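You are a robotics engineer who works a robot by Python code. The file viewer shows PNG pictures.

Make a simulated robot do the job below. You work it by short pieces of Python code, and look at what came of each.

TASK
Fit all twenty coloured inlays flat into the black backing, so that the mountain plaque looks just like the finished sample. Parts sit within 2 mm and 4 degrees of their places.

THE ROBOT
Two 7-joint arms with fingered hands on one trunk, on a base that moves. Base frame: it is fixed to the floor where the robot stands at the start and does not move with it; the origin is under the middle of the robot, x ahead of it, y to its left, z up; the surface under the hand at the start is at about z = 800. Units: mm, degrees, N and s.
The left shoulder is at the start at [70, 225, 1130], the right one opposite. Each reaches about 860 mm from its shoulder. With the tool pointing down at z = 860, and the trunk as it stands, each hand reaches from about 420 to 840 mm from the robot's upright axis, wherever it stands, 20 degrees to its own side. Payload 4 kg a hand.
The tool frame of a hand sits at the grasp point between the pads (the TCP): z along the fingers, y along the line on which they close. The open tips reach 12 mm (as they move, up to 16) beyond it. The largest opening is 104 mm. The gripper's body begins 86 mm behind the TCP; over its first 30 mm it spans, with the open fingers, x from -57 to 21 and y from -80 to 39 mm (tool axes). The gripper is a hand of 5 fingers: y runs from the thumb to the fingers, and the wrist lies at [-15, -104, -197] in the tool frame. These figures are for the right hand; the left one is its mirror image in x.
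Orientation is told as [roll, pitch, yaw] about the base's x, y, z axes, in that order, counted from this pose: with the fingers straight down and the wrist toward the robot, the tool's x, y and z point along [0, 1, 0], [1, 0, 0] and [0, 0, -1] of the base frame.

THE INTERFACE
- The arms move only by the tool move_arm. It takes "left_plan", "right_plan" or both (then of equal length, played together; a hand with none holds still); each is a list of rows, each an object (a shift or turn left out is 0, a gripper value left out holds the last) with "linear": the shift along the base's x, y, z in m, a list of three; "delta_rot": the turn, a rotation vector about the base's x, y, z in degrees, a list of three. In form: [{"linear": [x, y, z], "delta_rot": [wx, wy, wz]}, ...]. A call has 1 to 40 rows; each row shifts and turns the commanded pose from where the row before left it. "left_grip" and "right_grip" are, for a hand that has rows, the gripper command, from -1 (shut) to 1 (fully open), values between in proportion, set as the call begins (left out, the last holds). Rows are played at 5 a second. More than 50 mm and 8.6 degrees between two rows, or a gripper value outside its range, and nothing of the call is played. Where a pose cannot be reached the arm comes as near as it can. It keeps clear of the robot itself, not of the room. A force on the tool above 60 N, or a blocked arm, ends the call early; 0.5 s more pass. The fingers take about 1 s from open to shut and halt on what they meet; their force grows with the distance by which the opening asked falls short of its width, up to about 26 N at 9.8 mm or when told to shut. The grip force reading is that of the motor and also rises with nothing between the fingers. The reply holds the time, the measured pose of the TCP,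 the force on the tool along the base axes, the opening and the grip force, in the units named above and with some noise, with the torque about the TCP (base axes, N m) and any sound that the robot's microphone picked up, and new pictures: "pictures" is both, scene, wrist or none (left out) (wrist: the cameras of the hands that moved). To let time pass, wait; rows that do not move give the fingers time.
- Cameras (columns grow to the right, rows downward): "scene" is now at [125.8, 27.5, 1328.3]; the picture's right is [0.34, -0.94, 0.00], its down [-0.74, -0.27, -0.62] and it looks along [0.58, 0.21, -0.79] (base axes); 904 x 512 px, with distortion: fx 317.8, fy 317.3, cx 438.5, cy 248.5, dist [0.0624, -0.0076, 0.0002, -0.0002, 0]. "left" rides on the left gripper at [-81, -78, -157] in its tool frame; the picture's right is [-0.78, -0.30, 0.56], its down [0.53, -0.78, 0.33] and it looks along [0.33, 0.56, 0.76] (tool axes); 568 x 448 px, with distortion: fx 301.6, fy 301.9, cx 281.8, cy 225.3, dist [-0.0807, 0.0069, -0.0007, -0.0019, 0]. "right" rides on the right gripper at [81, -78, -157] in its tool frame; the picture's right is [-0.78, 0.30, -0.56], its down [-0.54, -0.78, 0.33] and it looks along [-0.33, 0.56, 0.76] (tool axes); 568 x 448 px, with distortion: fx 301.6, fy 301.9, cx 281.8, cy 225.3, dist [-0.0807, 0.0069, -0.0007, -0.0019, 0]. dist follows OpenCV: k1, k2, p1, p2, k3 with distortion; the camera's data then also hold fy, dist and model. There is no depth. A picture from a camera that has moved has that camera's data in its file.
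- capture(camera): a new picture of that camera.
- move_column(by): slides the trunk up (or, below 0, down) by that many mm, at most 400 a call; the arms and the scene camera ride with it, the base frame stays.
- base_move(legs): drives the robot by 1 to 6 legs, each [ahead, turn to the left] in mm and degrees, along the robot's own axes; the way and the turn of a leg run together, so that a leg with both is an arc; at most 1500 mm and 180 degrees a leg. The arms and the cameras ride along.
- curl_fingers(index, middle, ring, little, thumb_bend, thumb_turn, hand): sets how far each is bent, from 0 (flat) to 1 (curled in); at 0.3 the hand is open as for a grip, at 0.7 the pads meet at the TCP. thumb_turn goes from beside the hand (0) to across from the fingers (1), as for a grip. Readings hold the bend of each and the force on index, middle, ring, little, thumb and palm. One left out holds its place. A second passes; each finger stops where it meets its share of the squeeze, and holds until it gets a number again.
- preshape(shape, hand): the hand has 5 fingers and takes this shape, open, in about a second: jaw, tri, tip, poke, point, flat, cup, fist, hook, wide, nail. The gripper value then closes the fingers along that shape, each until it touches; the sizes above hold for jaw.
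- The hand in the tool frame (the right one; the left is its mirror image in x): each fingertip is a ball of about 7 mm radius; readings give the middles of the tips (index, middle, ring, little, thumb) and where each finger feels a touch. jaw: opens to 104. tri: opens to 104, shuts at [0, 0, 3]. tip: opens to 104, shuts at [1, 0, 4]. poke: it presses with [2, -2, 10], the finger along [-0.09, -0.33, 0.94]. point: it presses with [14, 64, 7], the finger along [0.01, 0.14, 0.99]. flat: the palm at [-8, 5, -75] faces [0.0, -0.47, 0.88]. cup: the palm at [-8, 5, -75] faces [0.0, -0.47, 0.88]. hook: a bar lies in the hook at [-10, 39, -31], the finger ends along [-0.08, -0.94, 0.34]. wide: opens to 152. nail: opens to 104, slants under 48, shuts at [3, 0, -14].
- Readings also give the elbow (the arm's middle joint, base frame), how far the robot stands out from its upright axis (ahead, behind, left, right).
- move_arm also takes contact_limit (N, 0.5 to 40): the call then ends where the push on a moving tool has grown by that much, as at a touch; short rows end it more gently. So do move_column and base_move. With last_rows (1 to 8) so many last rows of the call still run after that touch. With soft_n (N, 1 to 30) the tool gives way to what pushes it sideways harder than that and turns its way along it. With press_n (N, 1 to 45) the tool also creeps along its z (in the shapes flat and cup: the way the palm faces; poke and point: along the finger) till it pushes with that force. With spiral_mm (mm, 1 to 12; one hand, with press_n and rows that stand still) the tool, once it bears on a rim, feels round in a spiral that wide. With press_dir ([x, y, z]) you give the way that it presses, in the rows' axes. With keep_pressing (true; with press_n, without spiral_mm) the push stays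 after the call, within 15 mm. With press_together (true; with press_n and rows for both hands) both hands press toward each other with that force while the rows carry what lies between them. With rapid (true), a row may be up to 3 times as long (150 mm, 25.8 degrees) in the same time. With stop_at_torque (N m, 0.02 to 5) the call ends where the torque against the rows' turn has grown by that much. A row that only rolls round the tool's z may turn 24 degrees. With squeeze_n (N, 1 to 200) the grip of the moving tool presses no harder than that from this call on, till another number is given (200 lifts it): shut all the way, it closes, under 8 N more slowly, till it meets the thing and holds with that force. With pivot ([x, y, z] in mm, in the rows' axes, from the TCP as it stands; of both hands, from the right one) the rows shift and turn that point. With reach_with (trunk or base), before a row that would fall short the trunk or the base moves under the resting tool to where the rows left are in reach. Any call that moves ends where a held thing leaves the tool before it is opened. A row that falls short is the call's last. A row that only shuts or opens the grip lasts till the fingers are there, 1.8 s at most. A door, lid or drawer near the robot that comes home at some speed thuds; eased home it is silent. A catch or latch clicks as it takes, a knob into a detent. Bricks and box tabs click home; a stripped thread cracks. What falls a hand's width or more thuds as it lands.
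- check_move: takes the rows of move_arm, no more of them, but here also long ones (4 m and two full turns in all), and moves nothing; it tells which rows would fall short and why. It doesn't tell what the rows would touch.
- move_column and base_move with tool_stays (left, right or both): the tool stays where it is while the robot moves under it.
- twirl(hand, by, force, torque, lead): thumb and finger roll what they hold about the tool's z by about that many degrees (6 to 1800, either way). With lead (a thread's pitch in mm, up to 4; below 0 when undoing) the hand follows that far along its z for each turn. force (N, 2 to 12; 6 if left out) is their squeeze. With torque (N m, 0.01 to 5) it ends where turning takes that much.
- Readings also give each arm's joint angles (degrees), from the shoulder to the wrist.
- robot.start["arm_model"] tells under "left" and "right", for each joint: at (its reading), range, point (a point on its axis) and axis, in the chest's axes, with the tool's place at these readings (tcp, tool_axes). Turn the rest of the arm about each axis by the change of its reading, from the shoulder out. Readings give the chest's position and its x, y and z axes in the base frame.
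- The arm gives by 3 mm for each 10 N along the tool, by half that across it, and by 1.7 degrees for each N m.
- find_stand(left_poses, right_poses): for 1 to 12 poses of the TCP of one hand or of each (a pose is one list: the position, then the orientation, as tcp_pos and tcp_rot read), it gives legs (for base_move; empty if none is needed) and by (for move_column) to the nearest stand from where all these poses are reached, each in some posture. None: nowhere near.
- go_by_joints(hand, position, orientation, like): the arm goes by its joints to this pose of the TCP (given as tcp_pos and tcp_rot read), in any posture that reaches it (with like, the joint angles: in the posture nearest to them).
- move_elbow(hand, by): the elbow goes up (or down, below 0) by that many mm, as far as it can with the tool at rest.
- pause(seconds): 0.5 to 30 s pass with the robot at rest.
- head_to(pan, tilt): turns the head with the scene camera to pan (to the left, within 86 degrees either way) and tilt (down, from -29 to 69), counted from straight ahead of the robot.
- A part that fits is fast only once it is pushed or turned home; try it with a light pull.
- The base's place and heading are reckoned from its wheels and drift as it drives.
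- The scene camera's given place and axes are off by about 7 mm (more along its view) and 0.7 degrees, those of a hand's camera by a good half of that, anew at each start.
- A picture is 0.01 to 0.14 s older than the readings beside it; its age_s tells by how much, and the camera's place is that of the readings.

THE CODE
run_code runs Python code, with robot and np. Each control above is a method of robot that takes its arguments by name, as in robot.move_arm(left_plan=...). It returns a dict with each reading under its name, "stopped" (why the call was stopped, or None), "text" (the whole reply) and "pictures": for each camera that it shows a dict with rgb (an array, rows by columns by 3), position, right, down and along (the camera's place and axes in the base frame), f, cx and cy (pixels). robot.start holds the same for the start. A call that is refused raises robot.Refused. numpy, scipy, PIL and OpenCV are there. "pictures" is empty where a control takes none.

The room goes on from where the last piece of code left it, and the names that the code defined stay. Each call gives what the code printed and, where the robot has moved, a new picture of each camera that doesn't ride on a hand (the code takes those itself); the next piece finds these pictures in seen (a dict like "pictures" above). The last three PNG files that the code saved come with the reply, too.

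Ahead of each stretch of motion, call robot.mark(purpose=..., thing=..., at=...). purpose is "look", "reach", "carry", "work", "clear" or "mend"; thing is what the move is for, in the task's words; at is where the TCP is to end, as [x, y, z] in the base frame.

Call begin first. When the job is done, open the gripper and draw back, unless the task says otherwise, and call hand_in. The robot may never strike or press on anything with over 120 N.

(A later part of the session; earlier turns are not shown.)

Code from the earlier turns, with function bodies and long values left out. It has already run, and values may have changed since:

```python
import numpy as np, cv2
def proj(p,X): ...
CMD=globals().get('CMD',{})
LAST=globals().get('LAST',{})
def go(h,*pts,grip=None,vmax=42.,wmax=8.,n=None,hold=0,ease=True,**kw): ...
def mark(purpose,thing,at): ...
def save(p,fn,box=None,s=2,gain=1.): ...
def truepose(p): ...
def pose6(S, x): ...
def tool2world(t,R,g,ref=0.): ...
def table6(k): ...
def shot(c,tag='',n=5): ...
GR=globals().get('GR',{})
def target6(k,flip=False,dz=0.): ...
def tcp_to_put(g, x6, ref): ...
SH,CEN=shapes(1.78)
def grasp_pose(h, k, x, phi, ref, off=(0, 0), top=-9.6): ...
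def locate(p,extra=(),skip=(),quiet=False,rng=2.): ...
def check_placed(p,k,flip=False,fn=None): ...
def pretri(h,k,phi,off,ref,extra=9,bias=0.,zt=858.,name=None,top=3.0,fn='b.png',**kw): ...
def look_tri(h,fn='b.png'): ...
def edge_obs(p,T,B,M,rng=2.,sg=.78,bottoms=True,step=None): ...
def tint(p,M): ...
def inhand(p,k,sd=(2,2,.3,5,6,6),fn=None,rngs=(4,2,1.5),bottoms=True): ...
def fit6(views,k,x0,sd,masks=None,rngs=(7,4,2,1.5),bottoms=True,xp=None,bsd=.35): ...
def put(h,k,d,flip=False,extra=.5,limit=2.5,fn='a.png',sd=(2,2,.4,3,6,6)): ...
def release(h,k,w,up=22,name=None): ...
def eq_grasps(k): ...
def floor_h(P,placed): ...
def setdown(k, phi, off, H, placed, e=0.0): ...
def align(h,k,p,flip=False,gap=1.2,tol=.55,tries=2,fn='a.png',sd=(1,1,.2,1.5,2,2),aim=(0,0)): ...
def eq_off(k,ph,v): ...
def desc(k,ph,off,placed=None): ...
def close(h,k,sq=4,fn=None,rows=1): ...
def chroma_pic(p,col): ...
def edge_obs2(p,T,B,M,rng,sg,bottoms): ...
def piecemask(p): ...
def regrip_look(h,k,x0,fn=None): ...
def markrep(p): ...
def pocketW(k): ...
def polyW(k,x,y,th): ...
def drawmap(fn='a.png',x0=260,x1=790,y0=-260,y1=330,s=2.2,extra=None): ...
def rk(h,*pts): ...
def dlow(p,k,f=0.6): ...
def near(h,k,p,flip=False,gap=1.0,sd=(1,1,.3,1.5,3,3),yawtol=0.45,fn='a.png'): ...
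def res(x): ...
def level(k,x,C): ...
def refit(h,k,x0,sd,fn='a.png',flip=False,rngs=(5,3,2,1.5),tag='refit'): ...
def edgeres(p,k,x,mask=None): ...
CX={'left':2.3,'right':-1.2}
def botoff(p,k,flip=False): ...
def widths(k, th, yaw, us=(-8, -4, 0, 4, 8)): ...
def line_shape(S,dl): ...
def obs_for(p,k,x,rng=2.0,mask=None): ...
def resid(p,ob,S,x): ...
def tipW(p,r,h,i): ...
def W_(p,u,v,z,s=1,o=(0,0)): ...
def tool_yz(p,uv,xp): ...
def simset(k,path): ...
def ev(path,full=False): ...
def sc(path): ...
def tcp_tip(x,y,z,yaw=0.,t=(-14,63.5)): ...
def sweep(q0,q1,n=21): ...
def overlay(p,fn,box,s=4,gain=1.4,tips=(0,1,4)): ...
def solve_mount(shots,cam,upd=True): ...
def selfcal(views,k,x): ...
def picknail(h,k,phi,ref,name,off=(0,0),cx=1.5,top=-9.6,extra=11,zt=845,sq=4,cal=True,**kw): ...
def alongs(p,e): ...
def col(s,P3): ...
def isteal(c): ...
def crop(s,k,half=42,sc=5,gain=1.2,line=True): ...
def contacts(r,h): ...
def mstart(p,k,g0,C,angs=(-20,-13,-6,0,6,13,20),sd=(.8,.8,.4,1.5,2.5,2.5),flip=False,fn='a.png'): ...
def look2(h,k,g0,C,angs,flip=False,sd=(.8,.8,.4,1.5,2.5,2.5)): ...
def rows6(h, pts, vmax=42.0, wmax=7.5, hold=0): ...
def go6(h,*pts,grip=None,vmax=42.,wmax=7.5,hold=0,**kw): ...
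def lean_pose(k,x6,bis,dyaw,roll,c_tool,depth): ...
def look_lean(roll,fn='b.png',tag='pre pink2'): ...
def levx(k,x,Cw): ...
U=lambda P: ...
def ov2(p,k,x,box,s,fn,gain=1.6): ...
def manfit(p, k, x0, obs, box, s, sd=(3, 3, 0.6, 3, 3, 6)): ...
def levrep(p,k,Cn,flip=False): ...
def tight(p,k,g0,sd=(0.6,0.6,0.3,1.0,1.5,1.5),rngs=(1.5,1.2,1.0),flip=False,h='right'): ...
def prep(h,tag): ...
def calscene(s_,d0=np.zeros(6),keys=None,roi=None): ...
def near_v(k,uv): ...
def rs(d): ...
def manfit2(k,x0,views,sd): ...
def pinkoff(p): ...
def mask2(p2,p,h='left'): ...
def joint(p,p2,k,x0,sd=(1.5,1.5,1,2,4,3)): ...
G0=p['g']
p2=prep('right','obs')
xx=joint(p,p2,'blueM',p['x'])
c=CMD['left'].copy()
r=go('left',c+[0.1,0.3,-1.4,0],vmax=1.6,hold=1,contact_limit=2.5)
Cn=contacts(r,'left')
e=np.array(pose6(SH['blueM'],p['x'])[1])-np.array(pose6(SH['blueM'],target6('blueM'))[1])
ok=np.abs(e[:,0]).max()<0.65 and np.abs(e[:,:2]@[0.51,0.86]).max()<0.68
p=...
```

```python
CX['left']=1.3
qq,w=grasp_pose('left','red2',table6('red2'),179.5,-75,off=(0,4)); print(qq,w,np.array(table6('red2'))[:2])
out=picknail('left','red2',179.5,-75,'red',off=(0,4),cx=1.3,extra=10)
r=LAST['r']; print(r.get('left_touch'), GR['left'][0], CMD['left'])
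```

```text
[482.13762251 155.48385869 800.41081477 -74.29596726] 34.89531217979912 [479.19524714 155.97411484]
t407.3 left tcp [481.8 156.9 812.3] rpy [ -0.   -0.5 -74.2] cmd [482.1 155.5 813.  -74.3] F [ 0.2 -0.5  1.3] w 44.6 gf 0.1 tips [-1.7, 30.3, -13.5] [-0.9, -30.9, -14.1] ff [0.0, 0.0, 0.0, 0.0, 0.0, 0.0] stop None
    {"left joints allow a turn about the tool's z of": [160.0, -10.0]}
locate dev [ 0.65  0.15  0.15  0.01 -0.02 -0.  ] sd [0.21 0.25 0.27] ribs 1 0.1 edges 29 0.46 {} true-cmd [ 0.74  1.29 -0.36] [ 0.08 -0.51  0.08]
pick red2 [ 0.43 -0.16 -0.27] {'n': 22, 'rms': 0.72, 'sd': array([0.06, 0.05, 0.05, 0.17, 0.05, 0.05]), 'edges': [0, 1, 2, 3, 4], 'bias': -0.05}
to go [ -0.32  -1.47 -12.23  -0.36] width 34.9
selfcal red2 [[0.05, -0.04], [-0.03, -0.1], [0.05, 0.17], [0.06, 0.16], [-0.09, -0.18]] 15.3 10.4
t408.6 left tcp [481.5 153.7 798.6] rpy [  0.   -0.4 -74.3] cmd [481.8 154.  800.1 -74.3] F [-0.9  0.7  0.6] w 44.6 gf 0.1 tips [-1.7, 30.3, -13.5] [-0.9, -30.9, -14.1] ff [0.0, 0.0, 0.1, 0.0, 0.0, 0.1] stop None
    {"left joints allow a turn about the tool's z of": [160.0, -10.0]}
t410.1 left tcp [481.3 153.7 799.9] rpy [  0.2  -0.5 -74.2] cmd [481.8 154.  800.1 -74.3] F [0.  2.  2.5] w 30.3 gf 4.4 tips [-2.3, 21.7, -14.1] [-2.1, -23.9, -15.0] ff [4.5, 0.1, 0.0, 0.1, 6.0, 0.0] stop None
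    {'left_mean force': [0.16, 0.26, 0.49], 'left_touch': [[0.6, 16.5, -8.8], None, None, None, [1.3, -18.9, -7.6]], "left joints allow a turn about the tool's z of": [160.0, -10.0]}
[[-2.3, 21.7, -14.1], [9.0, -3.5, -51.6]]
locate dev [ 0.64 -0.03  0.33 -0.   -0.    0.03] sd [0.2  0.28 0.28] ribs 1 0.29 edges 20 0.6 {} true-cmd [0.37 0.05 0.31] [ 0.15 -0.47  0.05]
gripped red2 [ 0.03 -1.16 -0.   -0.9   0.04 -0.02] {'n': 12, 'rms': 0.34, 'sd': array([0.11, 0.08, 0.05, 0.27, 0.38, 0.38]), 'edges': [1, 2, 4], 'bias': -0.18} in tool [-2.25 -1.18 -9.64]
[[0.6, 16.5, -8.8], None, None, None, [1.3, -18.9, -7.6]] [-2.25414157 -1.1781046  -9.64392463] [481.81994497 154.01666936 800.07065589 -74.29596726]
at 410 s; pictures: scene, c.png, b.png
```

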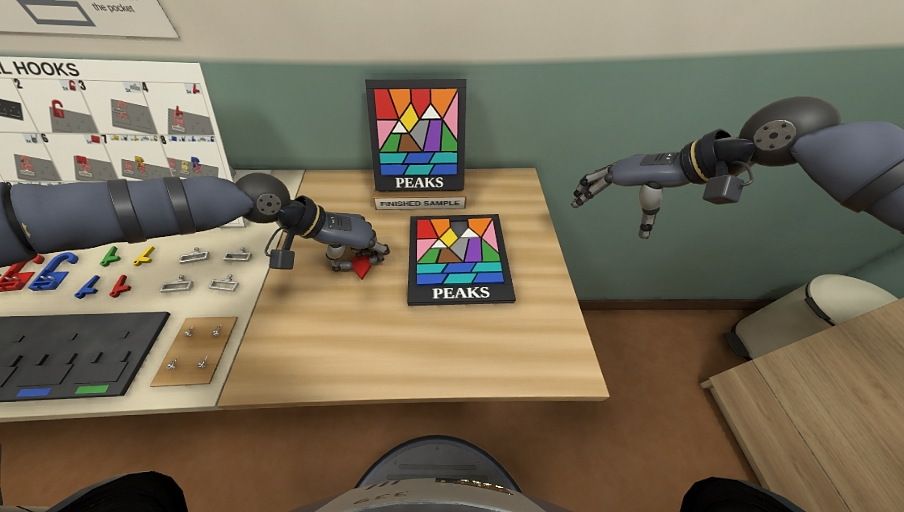

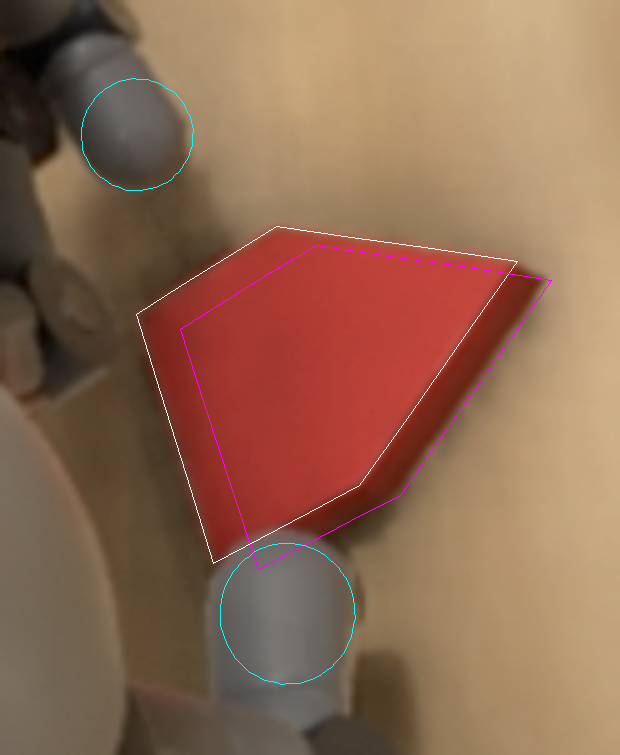

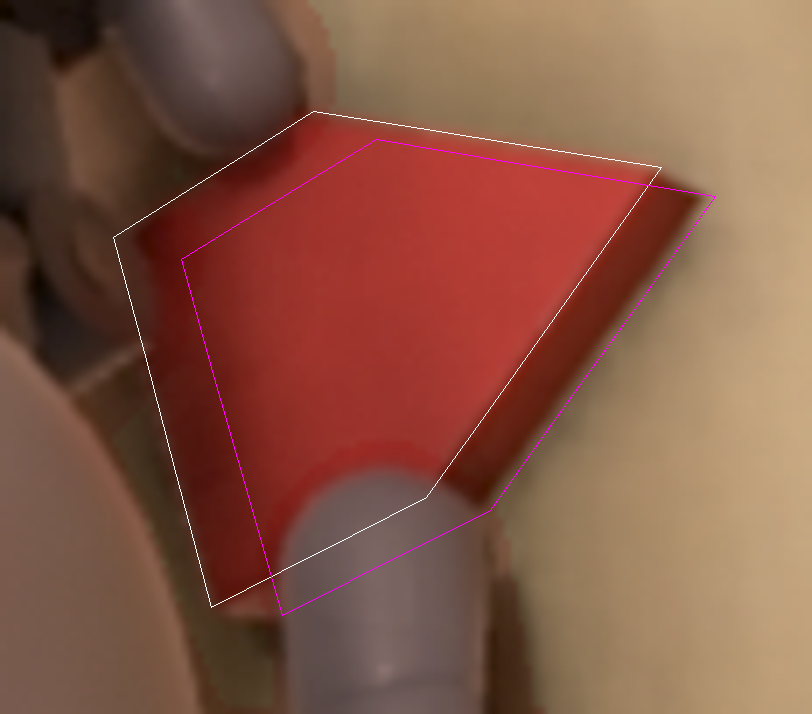

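```python
G0=GR['left']; q=tcp_to_put(G0,target6('red2'),-88); print(q)
c=CMD['left'].copy()
mark('carry','red inlay',[q[0],q[1],813])
r=go('left',c+[0,0,8,0],c+[4,-6,30,-1],[520,80,852,-80],[q[0]-8,q[1]+16,848,q[3]+1],[q[0],q[1],831,q[3]],vmax=32,hold=1)
Cn=contacts(r,'left'); print(Cn)
p=look2('left','red2',G0,Cn,(-20,-15,-10,-5,0,5,10,15,20))
d=levrep(p,'red2',Cn)
```

```text
[579.10721757 -41.94338931 810.66534499 -86.82717826]
t412.6 left tcp [578.9 -42.3 830.8] rpy [  0.3  -0.6 -86.6] cmd [579.1 -41.9 831.  -86.8] F [-0.2 -0.3  0.3] w 29.5 gf 3.6 tips [-1.3, 22.2, -14.1] [-2.1, -23.9, -15.0] ff [4.0, 0.0, 0.0, 0.1, 4.1, 0.1] stop None
    {'left_touch': [[2.6, 16.9, -8.1], None, None, None, [1.8, -18.1, -7.5]], "left joints allow a turn about the tool's z of": [50.0, -20.0]}
[[  2.6  16.9  -8.1]
 [  1.8 -18.1  -7.5]]
locate dev [ 0.69 -0.41  0.24 -0.05 -0.01 -0.01] sd [0.03 0.04 0.08] ribs 0  edges 147 0.99 {} true-cmd [ 0.79 -0.51 -0.25] [ 0.3  -0.67  0.24]
 cand -0.37 5 [577.36 -41.52 839.86 -87.24  -1.29  -8.21] 15 0.63 [1, 2, 4] -0.02
 cand -0.26 20 [577.22 -42.17 838.78 -84.61   0.98 -16.67] 13 0.37 [1, 2, 4] -0.17
 cand 0.1 -20 [577.81 -40.29 841.61 -87.44   1.06  22.16] 11 0.61 [1, 2, 4] -0.09
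[[1.74, -0.73, 21.87], [1.97, -0.88, 18.76], [2.31, -1.08, 15.17], [2.1, -0.87, 19.57], [1.86, -0.71, 22.86]]
tool x [1.69 1.91 2.24 2.05 1.82] tool y [0.83 1.   1.21 1.   0.82] ux [1.   0.06] uy [ 0.06 -1.  ]
tcp z 830.75
levelled off [ 0.8  -0.67 20.2   0.32] g [-2.42 -0.98 -9.13] tcp [579.89 -42.46 830.75]
at 413 s; pictures: scene, a.png
```

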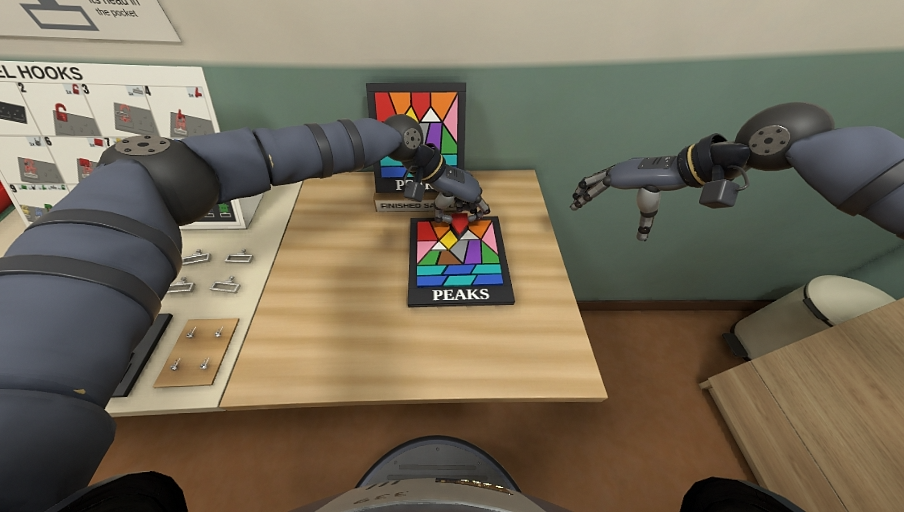

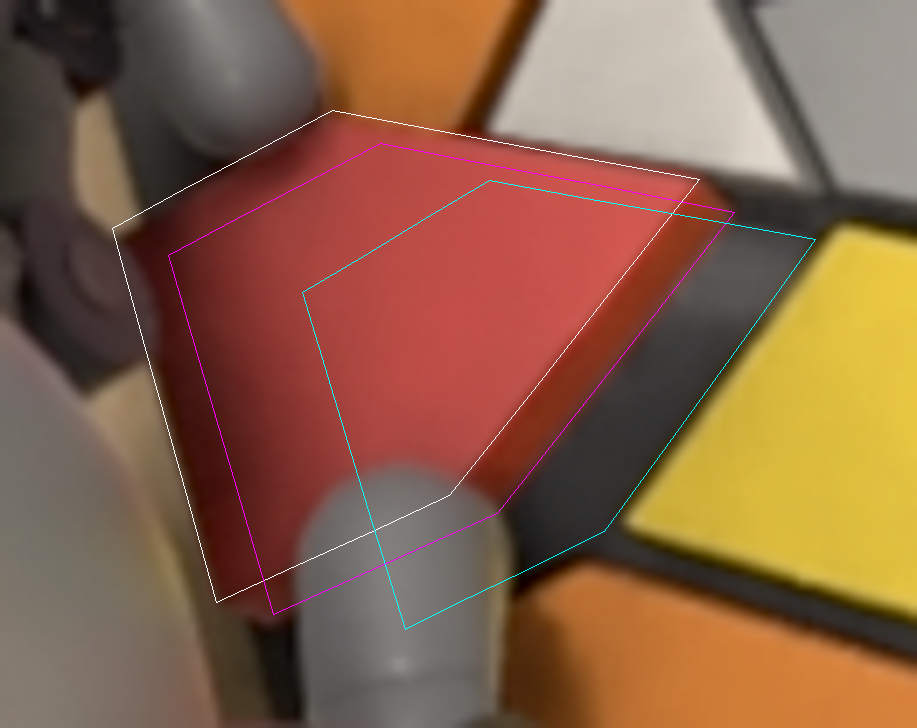

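```python
p2=prep('right','obs'); locate(p2,extra=[pose6(SH['red2'],p['x'])])
u=np.array(proj(p2,pose6(SH['red2'],p['x'])[0])); b=(int(u[:,0].min()-25),int(u[:,1].min()-20),int(u[:,0].max()+25),int(u[:,1].max()+30)); print(b)
ov2(p2,'red2',p['x'],b,10,'b.png',1.8); save(p,'a.png',(230,215,365,330),8,1.8)
s_=shot('scene','red'); save(s_,'s.png',(420,190,500,260),13,1.4)
```

```text
locate dev [-0.14  0.87 -0.13 -0.03 -0.04  0.1 ] sd [0.23 0.2  0.27] ribs 0  edges 43 0.48 {} true-cmd [-0.71  1.6   0.17] [-0.44 -0.31  0.23]
(170, 29, 268, 105)
at 413 s; pictures: b.png, a.png, s.png
```

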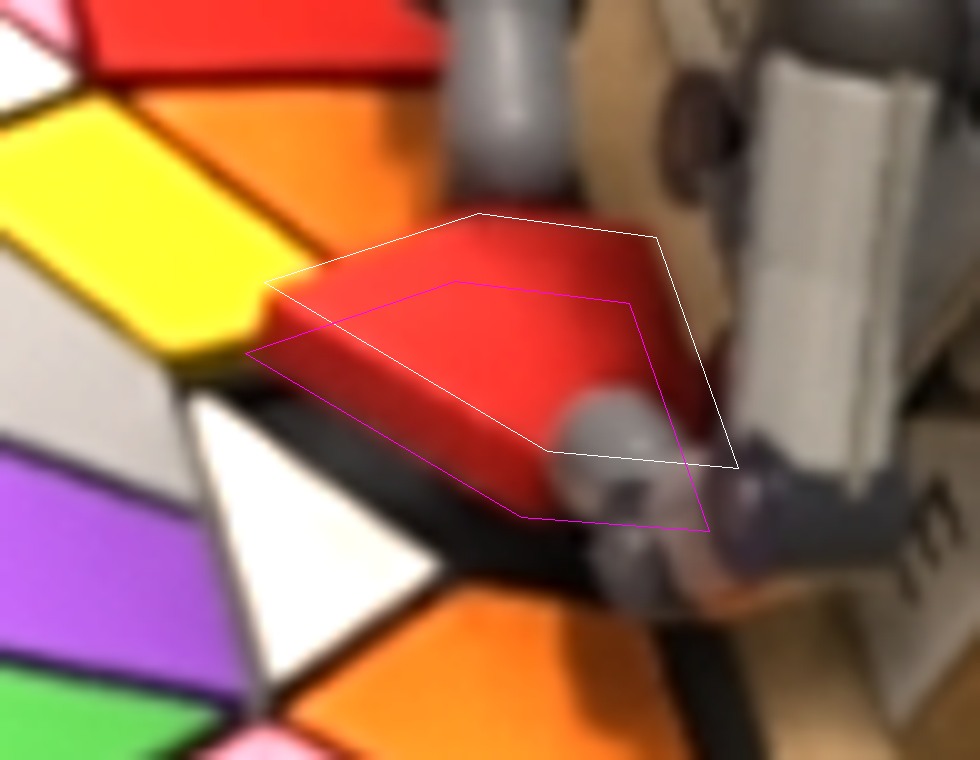

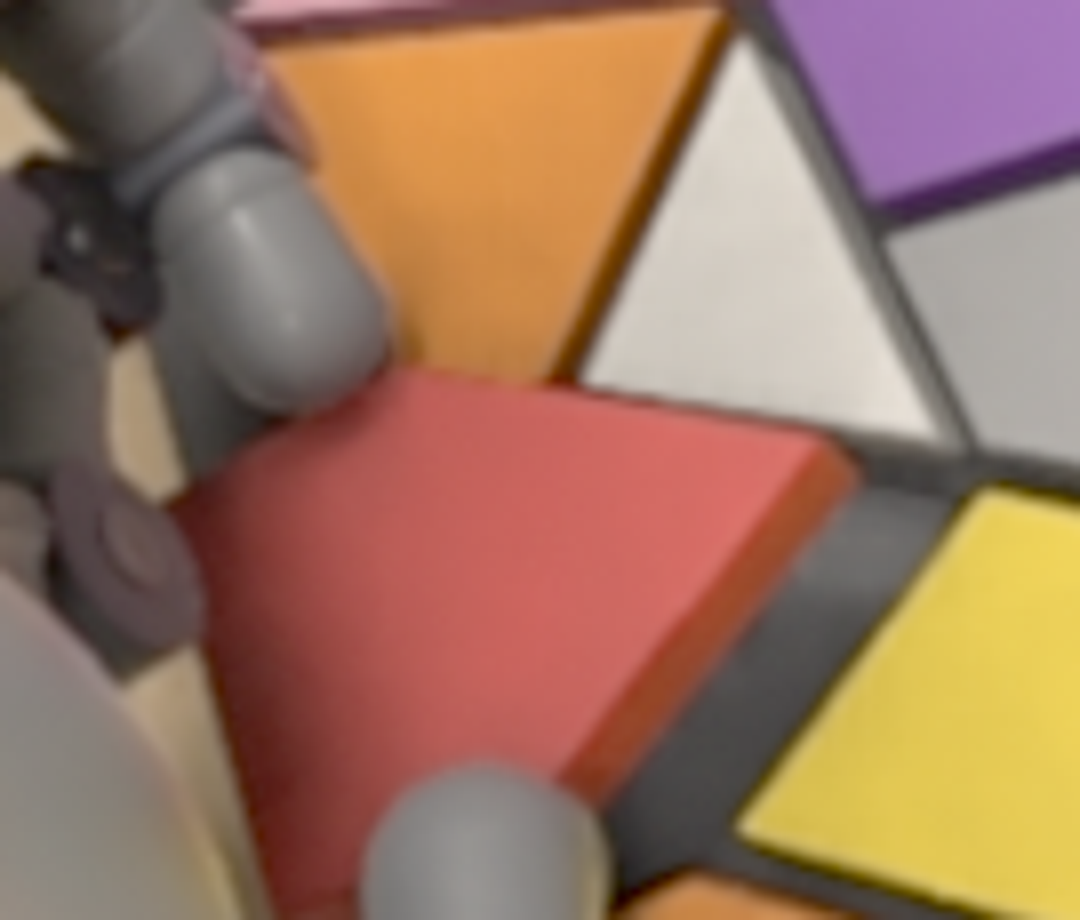

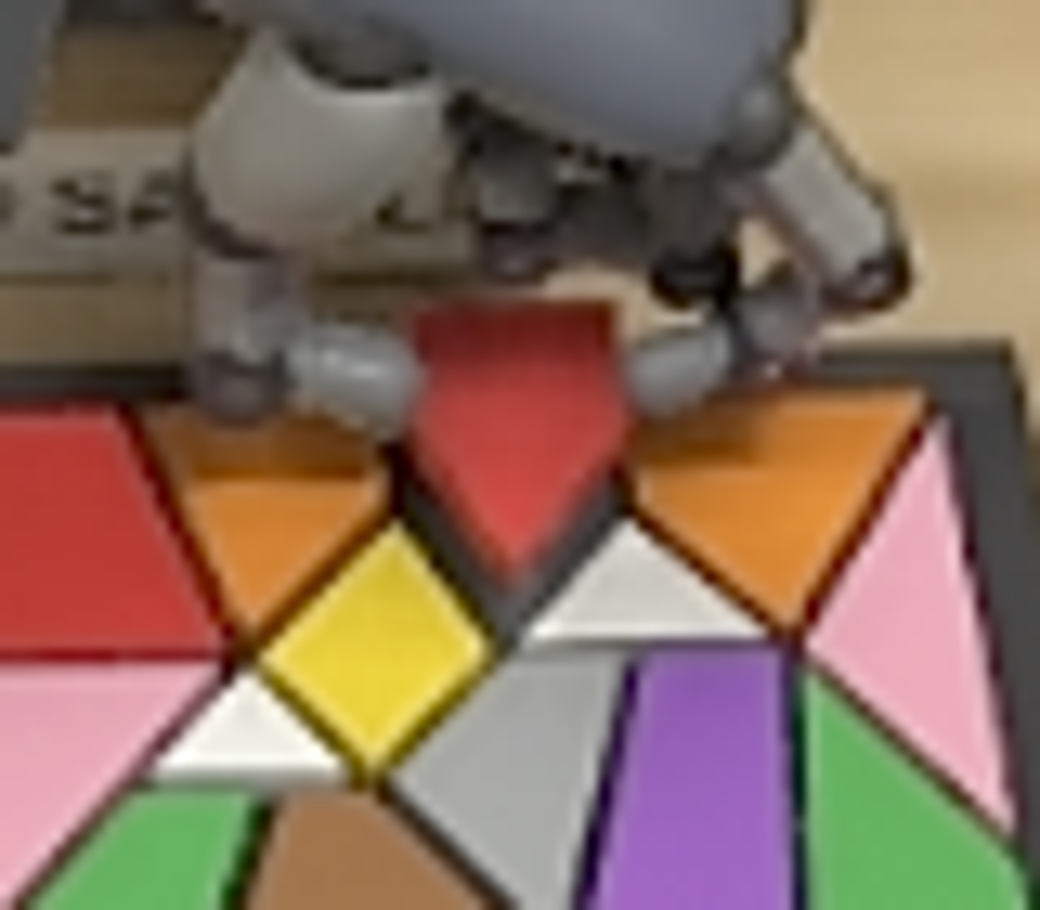

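```python
for x0 in ([577.2,-42.1,838.8,-84.6,1,-16.7],[577.3,-41.8,839.4,-86,0,-13]):
    xx=joint(p,p2,'red2',x0,sd=(1.5,1.5,1,2,3,4)); d=levrep(p,'red2',Cn)
ov2(p2,'red2',xx,b,10,'b.png',1.8); ov2(p,'red2',xx,(230,235,365,350),8,'a.png',1.8)
```

```text
joint [577.23 -41.55 839.67 -85.93   0.78 -10.22] 29 0.77 [0.14 0.08 0.15 0.29 0.44 0.59]
[[1.4, -0.04, 22.95], [1.78, -0.63, 19.05], [2.67, -1.37, 14.01], [2.8, -0.61, 18.75], [2.39, 0.02, 22.89]]
levelled off [ 0.72 -0.64 20.19  1.62] g [-2.55 -0.96 -8.95] tcp [579.89 -42.46 830.75]
joint [577.24 -41.56 839.66 -85.98   0.75 -10.16] 29 0.76 [0.14 0.08 0.15 0.29 0.45 0.59]
[[1.42, -0.06, 22.91], [1.79, -0.64, 19.04], [2.66, -1.36, 14.03], [2.78, -0.62, 18.75], [2.38, -0.01, 22.86]]
levelled off [ 0.72 -0.65 20.18  1.58] g [-2.55 -0.95 -8.94] tcp [579.89 -42.46 830.75]
at 413 s; pictures: b.png, a.png
```

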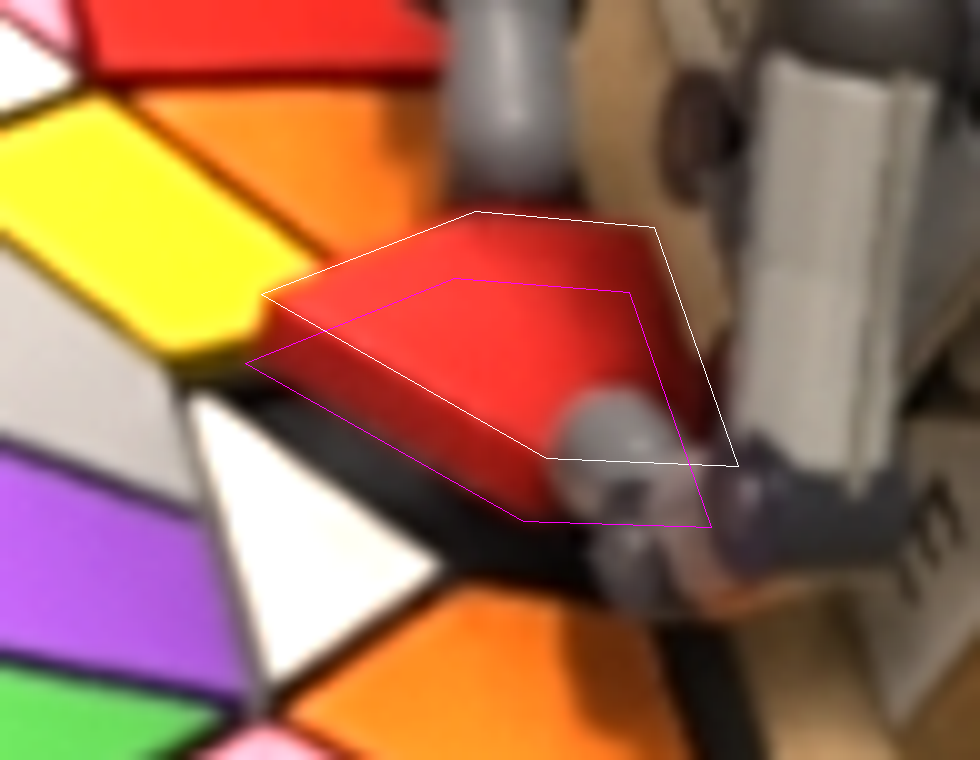

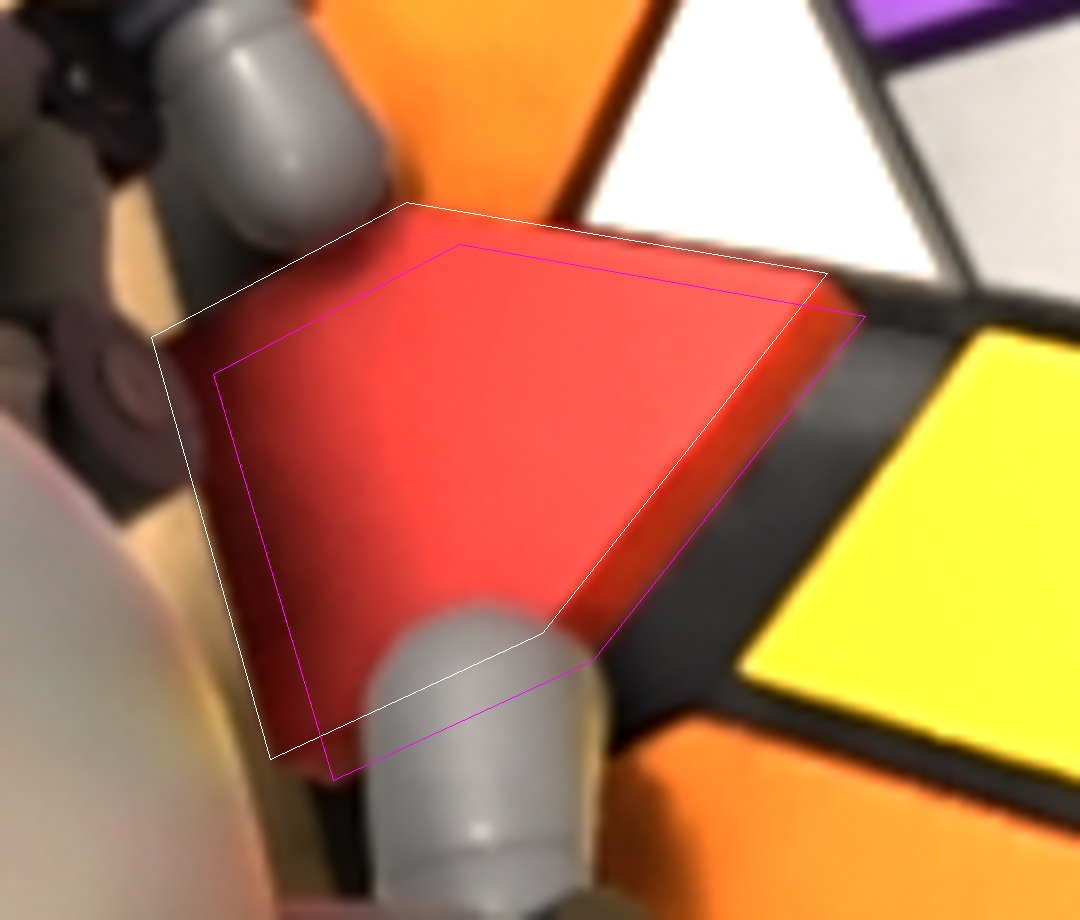

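```python
G0=p['g']; c=CMD['left'].copy()
r=go('left',c+[-1.7,0.6,-3,-1.6],c+[-1.7,0.6,-9,-1.6],vmax=4,hold=1,contact_limit=3)
Cn=contacts(r,'left')
def look3(k,G0,h='left',sd=(0.8,0.8,0.5,1.5,2,3),dts=(0,)):
    global p,p2
    p=prep(h,'over'); tp,tR=truepose(p); x0=tool2world(tp,tR,G0,target6(k)[3]); locate(p,extra=[pose6(SH[k],x0)])
    tp,tR=truepose(p); x0=tool2world(tp,tR,G0,target6(k)[3]); print('prop',np.round(x0-target6(k),2))
    p2=prep('right','obs'); locate(p2,extra=[pose6(SH[k],x0)],quiet=True)
    for dt in dts:
        xx=joint(p,p2,k,x0+np.array([0,0,0,0,0,dt]),sd=sd)
    levrep(p,k,Cn)
    ov2(p2,k,xx,(170,35,268,115),10,'b.png',1.8); ov2(p,k,xx,(230,235,365,350),8,'a.png',1.8); return xx
xx=look3('red2',G0)
```

```text
t413.8 left tcp [576.3 -41.2 821.5] rpy [  0.5  -0.6 -88.1] cmd [577.4 -41.3 822.  -88.4] F [ 0.5  0.3 -0.6] w 29.5 gf 4.1 tips [-1.3, 22.2, -14.1] [-2.1, -23.9, -15.0] ff [4.1, 0.0, 0.0, 0.1, 4.1, 0.0] stop None
    {'left_touch': [[1.9, 17.1, -7.8], None, None, None, [1.8, -17.9, -7.3]], "left joints allow a turn about the tool's z of": [50.0, -20.0]}
locate dev [ 1.48 -0.11 -0.01 -0.14  0.05  0.04] sd [0.02 0.04 0.07] ribs 0  edges 149 1.04 {} true-cmd [ 0.62  0.39 -0.13] [ 0.37 -0.69  0.39]
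prop [ -1.4    0.9   10.48   0.13   0.48 -10.24]
joint [575.57 -39.92 830.62 -87.42   1.23 -10.49] 26 0.68 [0.14 0.08 0.14 0.26 0.51 0.51]
[[0.22, 1.19, 14.2], [0.59, 1.18, 10.2], [1.11, 1.17, 4.86], [0.74, 1.19, 9.47], [0.35, 1.2, 13.71]]
levelled off [-0.93  1.01 11.05  0.14] g [-2.36 -1.02 -8.77] tcp [578.03 -40.96 821.87]
at 414 s; pictures: scene, b.png, a.png
```

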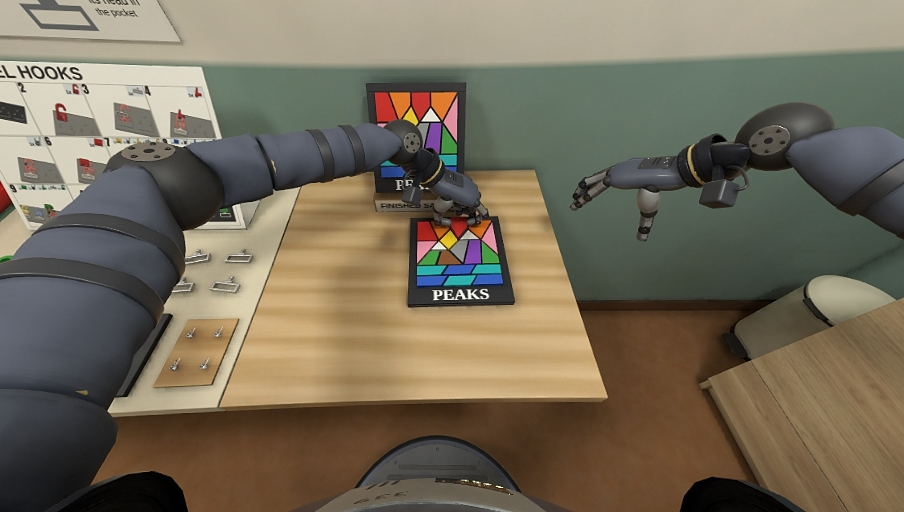

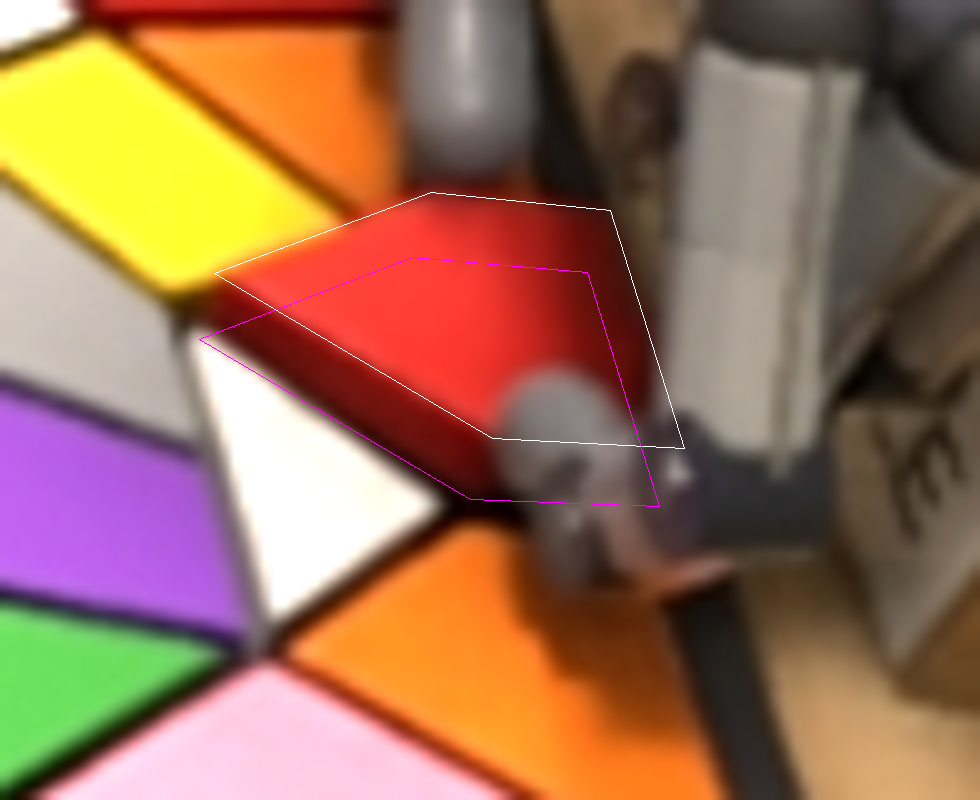

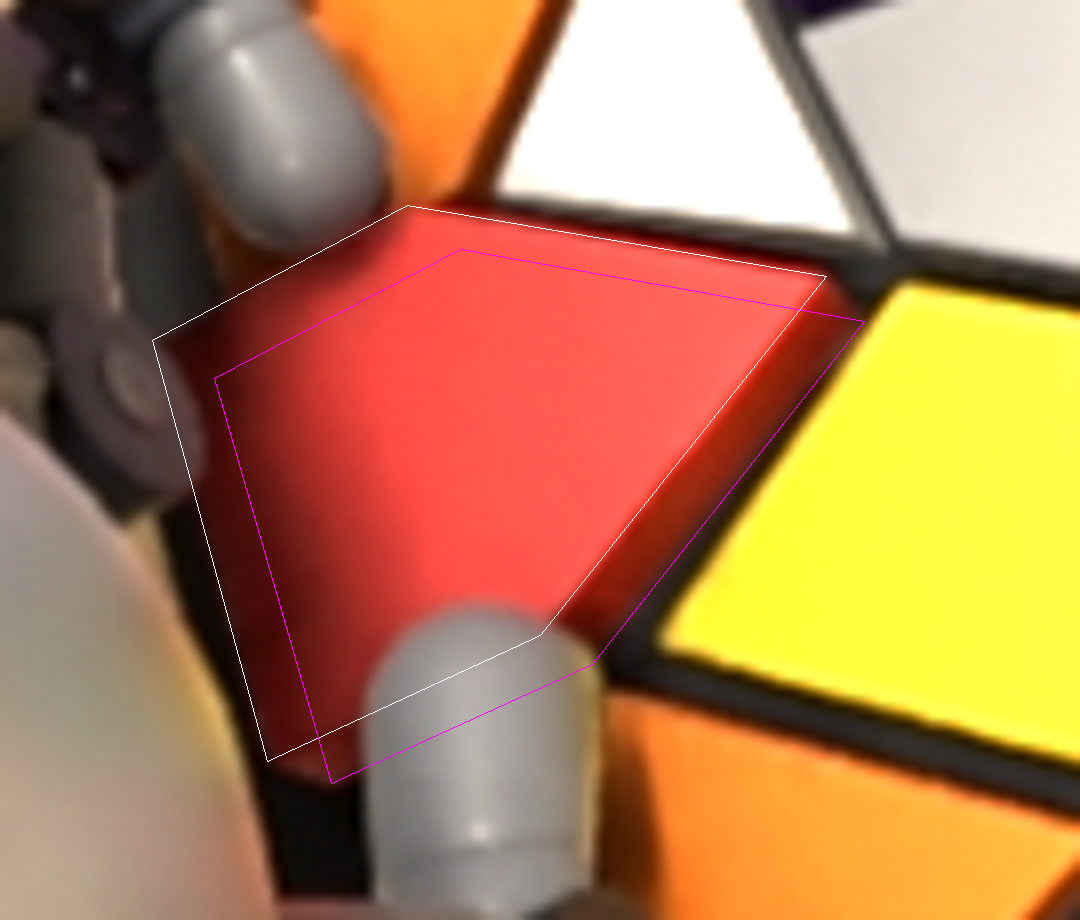

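```python
G0=p['g']; c=CMD['left'].copy()
r=go('left',c+[0,-1.1,-0.5,0],c+[0,-1.1,-3.2,0],vmax=1.7,hold=1,contact_limit=3)
Cn=contacts(r,'left')
xx=look3('red2',G0)
```

```text
t415.0 left tcp [578.2 -42.1 817.9] rpy [  0.3  -0.6 -88.6] cmd [577.4 -42.4 818.8 -88.4] F [ 0.  -0.3 -0.3] w 29.5 gf 3.8 tips [-1.3, 22.2, -14.1] [-2.1, -23.9, -15.0] ff [4.1, 0.1, 0.0, 0.0, 4.1, 0.0] stop None
    {'left_touch': [[1.5, 16.3, -9.0], None, None, None, [1.3, -18.1, -7.0]], "left joints allow a turn about the tool's z of": [50.0, -20.0]}
locate dev [-0.03 -0.24  0.16 -0.07 -0.03  0.06] sd [0.02 0.04 0.08] ribs 0  edges 143 1.03 {} true-cmd [ 1.06  0.29 -0.82] [ 0.31 -0.66 -0.11]
prop [ -0.76  -0.21   6.42  -0.37   1.16 -10.43]
joint [576.03 -40.96 826.77 -88.24   1.83  -9.03] 23 0.8 [0.15 0.09 0.17 0.32 0.54 0.72]
[[0.74, -0.02, 10.07], [1.01, 0.29, 6.62], [1.21, 0.7, 1.78], [0.68, 0.32, 5.44], [0.4, -0.02, 9.11]]
levelled off [-0.59 -0.03  7.04 -0.69] g [-2.36 -1.16 -8.81] tcp [578.47 -42.16 817.98]
at 415 s; pictures: scene, b.png, a.png
```

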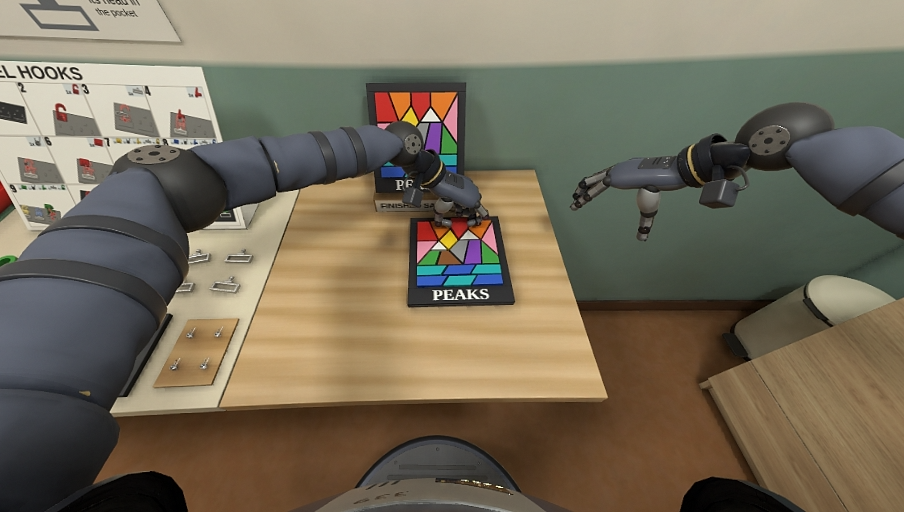

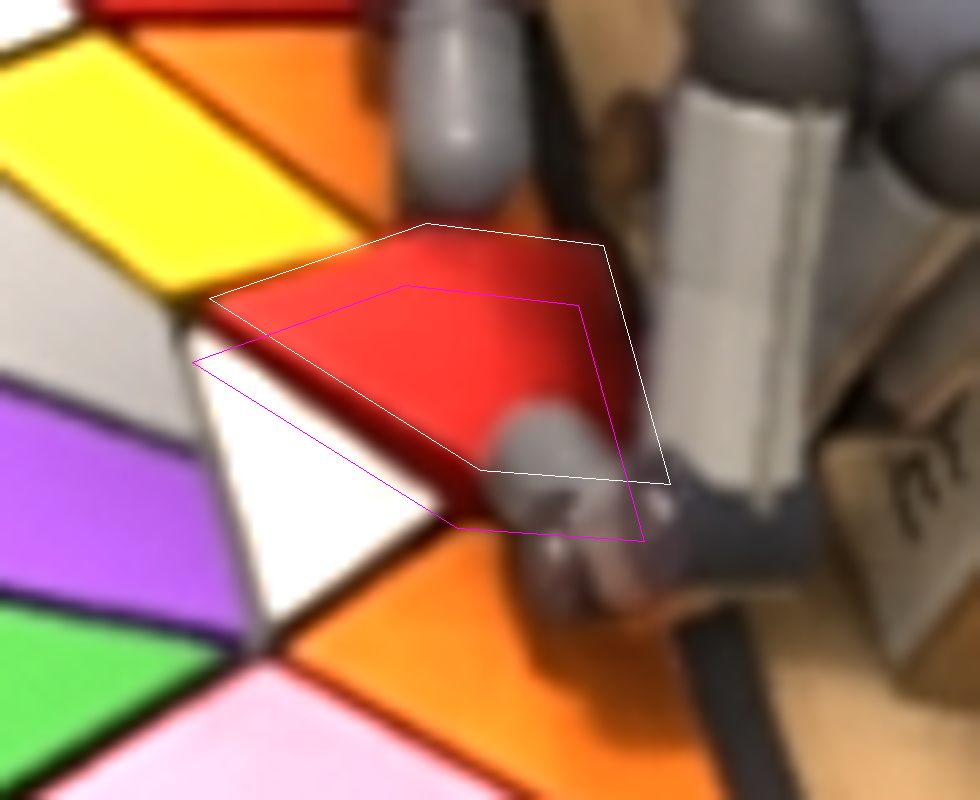

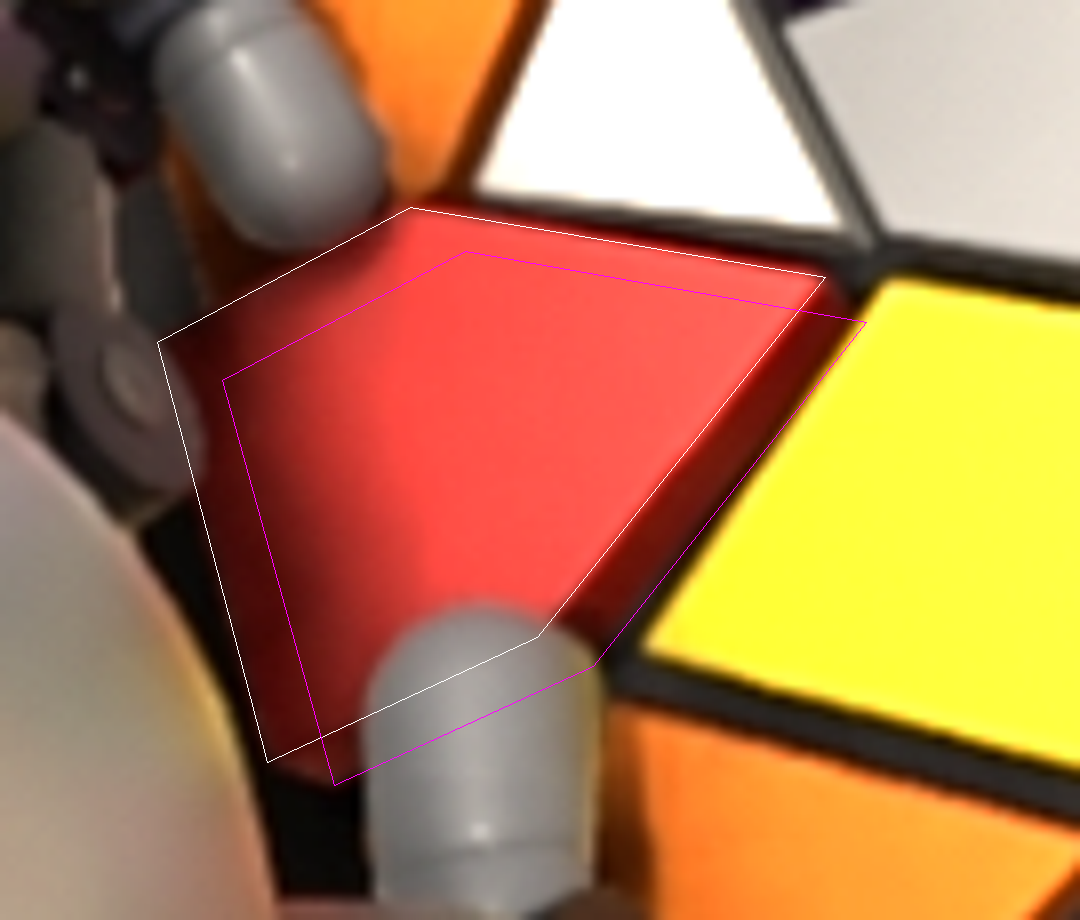

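```python
G0=p['g']; c=CMD['left'].copy()
r=go('left',c+[-0.3,0,-4.2,0],vmax=1.6,hold=1,contact_limit=2.5)
Cn=contacts(r,'left')
xx=look3('red2',G0,dts=(4,))
```

```text
t416.3 left tcp [577.9 -42.2 814. ] rpy [  0.3  -0.6 -88.6] cmd [577.1 -42.4 814.6 -88.4] F [-0.1  1.6  0.7] w 29.5 gf 4.0 tips [-1.3, 22.2, -14.1] [-2.1, -23.9, -15.0] ff [4.8, 0.0, 0.1, 0.1, 4.2, 0.1] stop None
    {'left_touch': [[2.2, 17.3, -8.2], None, None, None, [1.0, -17.8, -6.5]], "left joints allow a turn about the tool's z of": [50.0, -20.0]}
locate dev [ 0.6   0.06  0.27 -0.11 -0.01  0.06] sd [0.02 0.04 0.08] ribs 0  edges 140 1.05 {} true-cmd [ 1.03  0.48 -0.05] [ 0.3  -0.66 -0.11]
prop [-1.09  0.13  3.03 -0.69  1.84 -9.03]
joint [575.95 -41.06 823.37 -87.87   0.25  -7.37] 25 0.79 [0.17 0.09 0.2  0.32 0.58 0.78]
[[0.38, -0.24, 5.59], [0.56, -0.11, 2.78], [0.71, 0.05, -0.84], [0.38, -0.11, 2.61], [0.19, -0.24, 5.59]]
levelled off [-0.62 -0.17  3.53 -0.32] g [-2.12 -0.85 -8.84] tcp [578.14 -41.96 814.55]
at 416 s; pictures: scene, b.png, a.png
```

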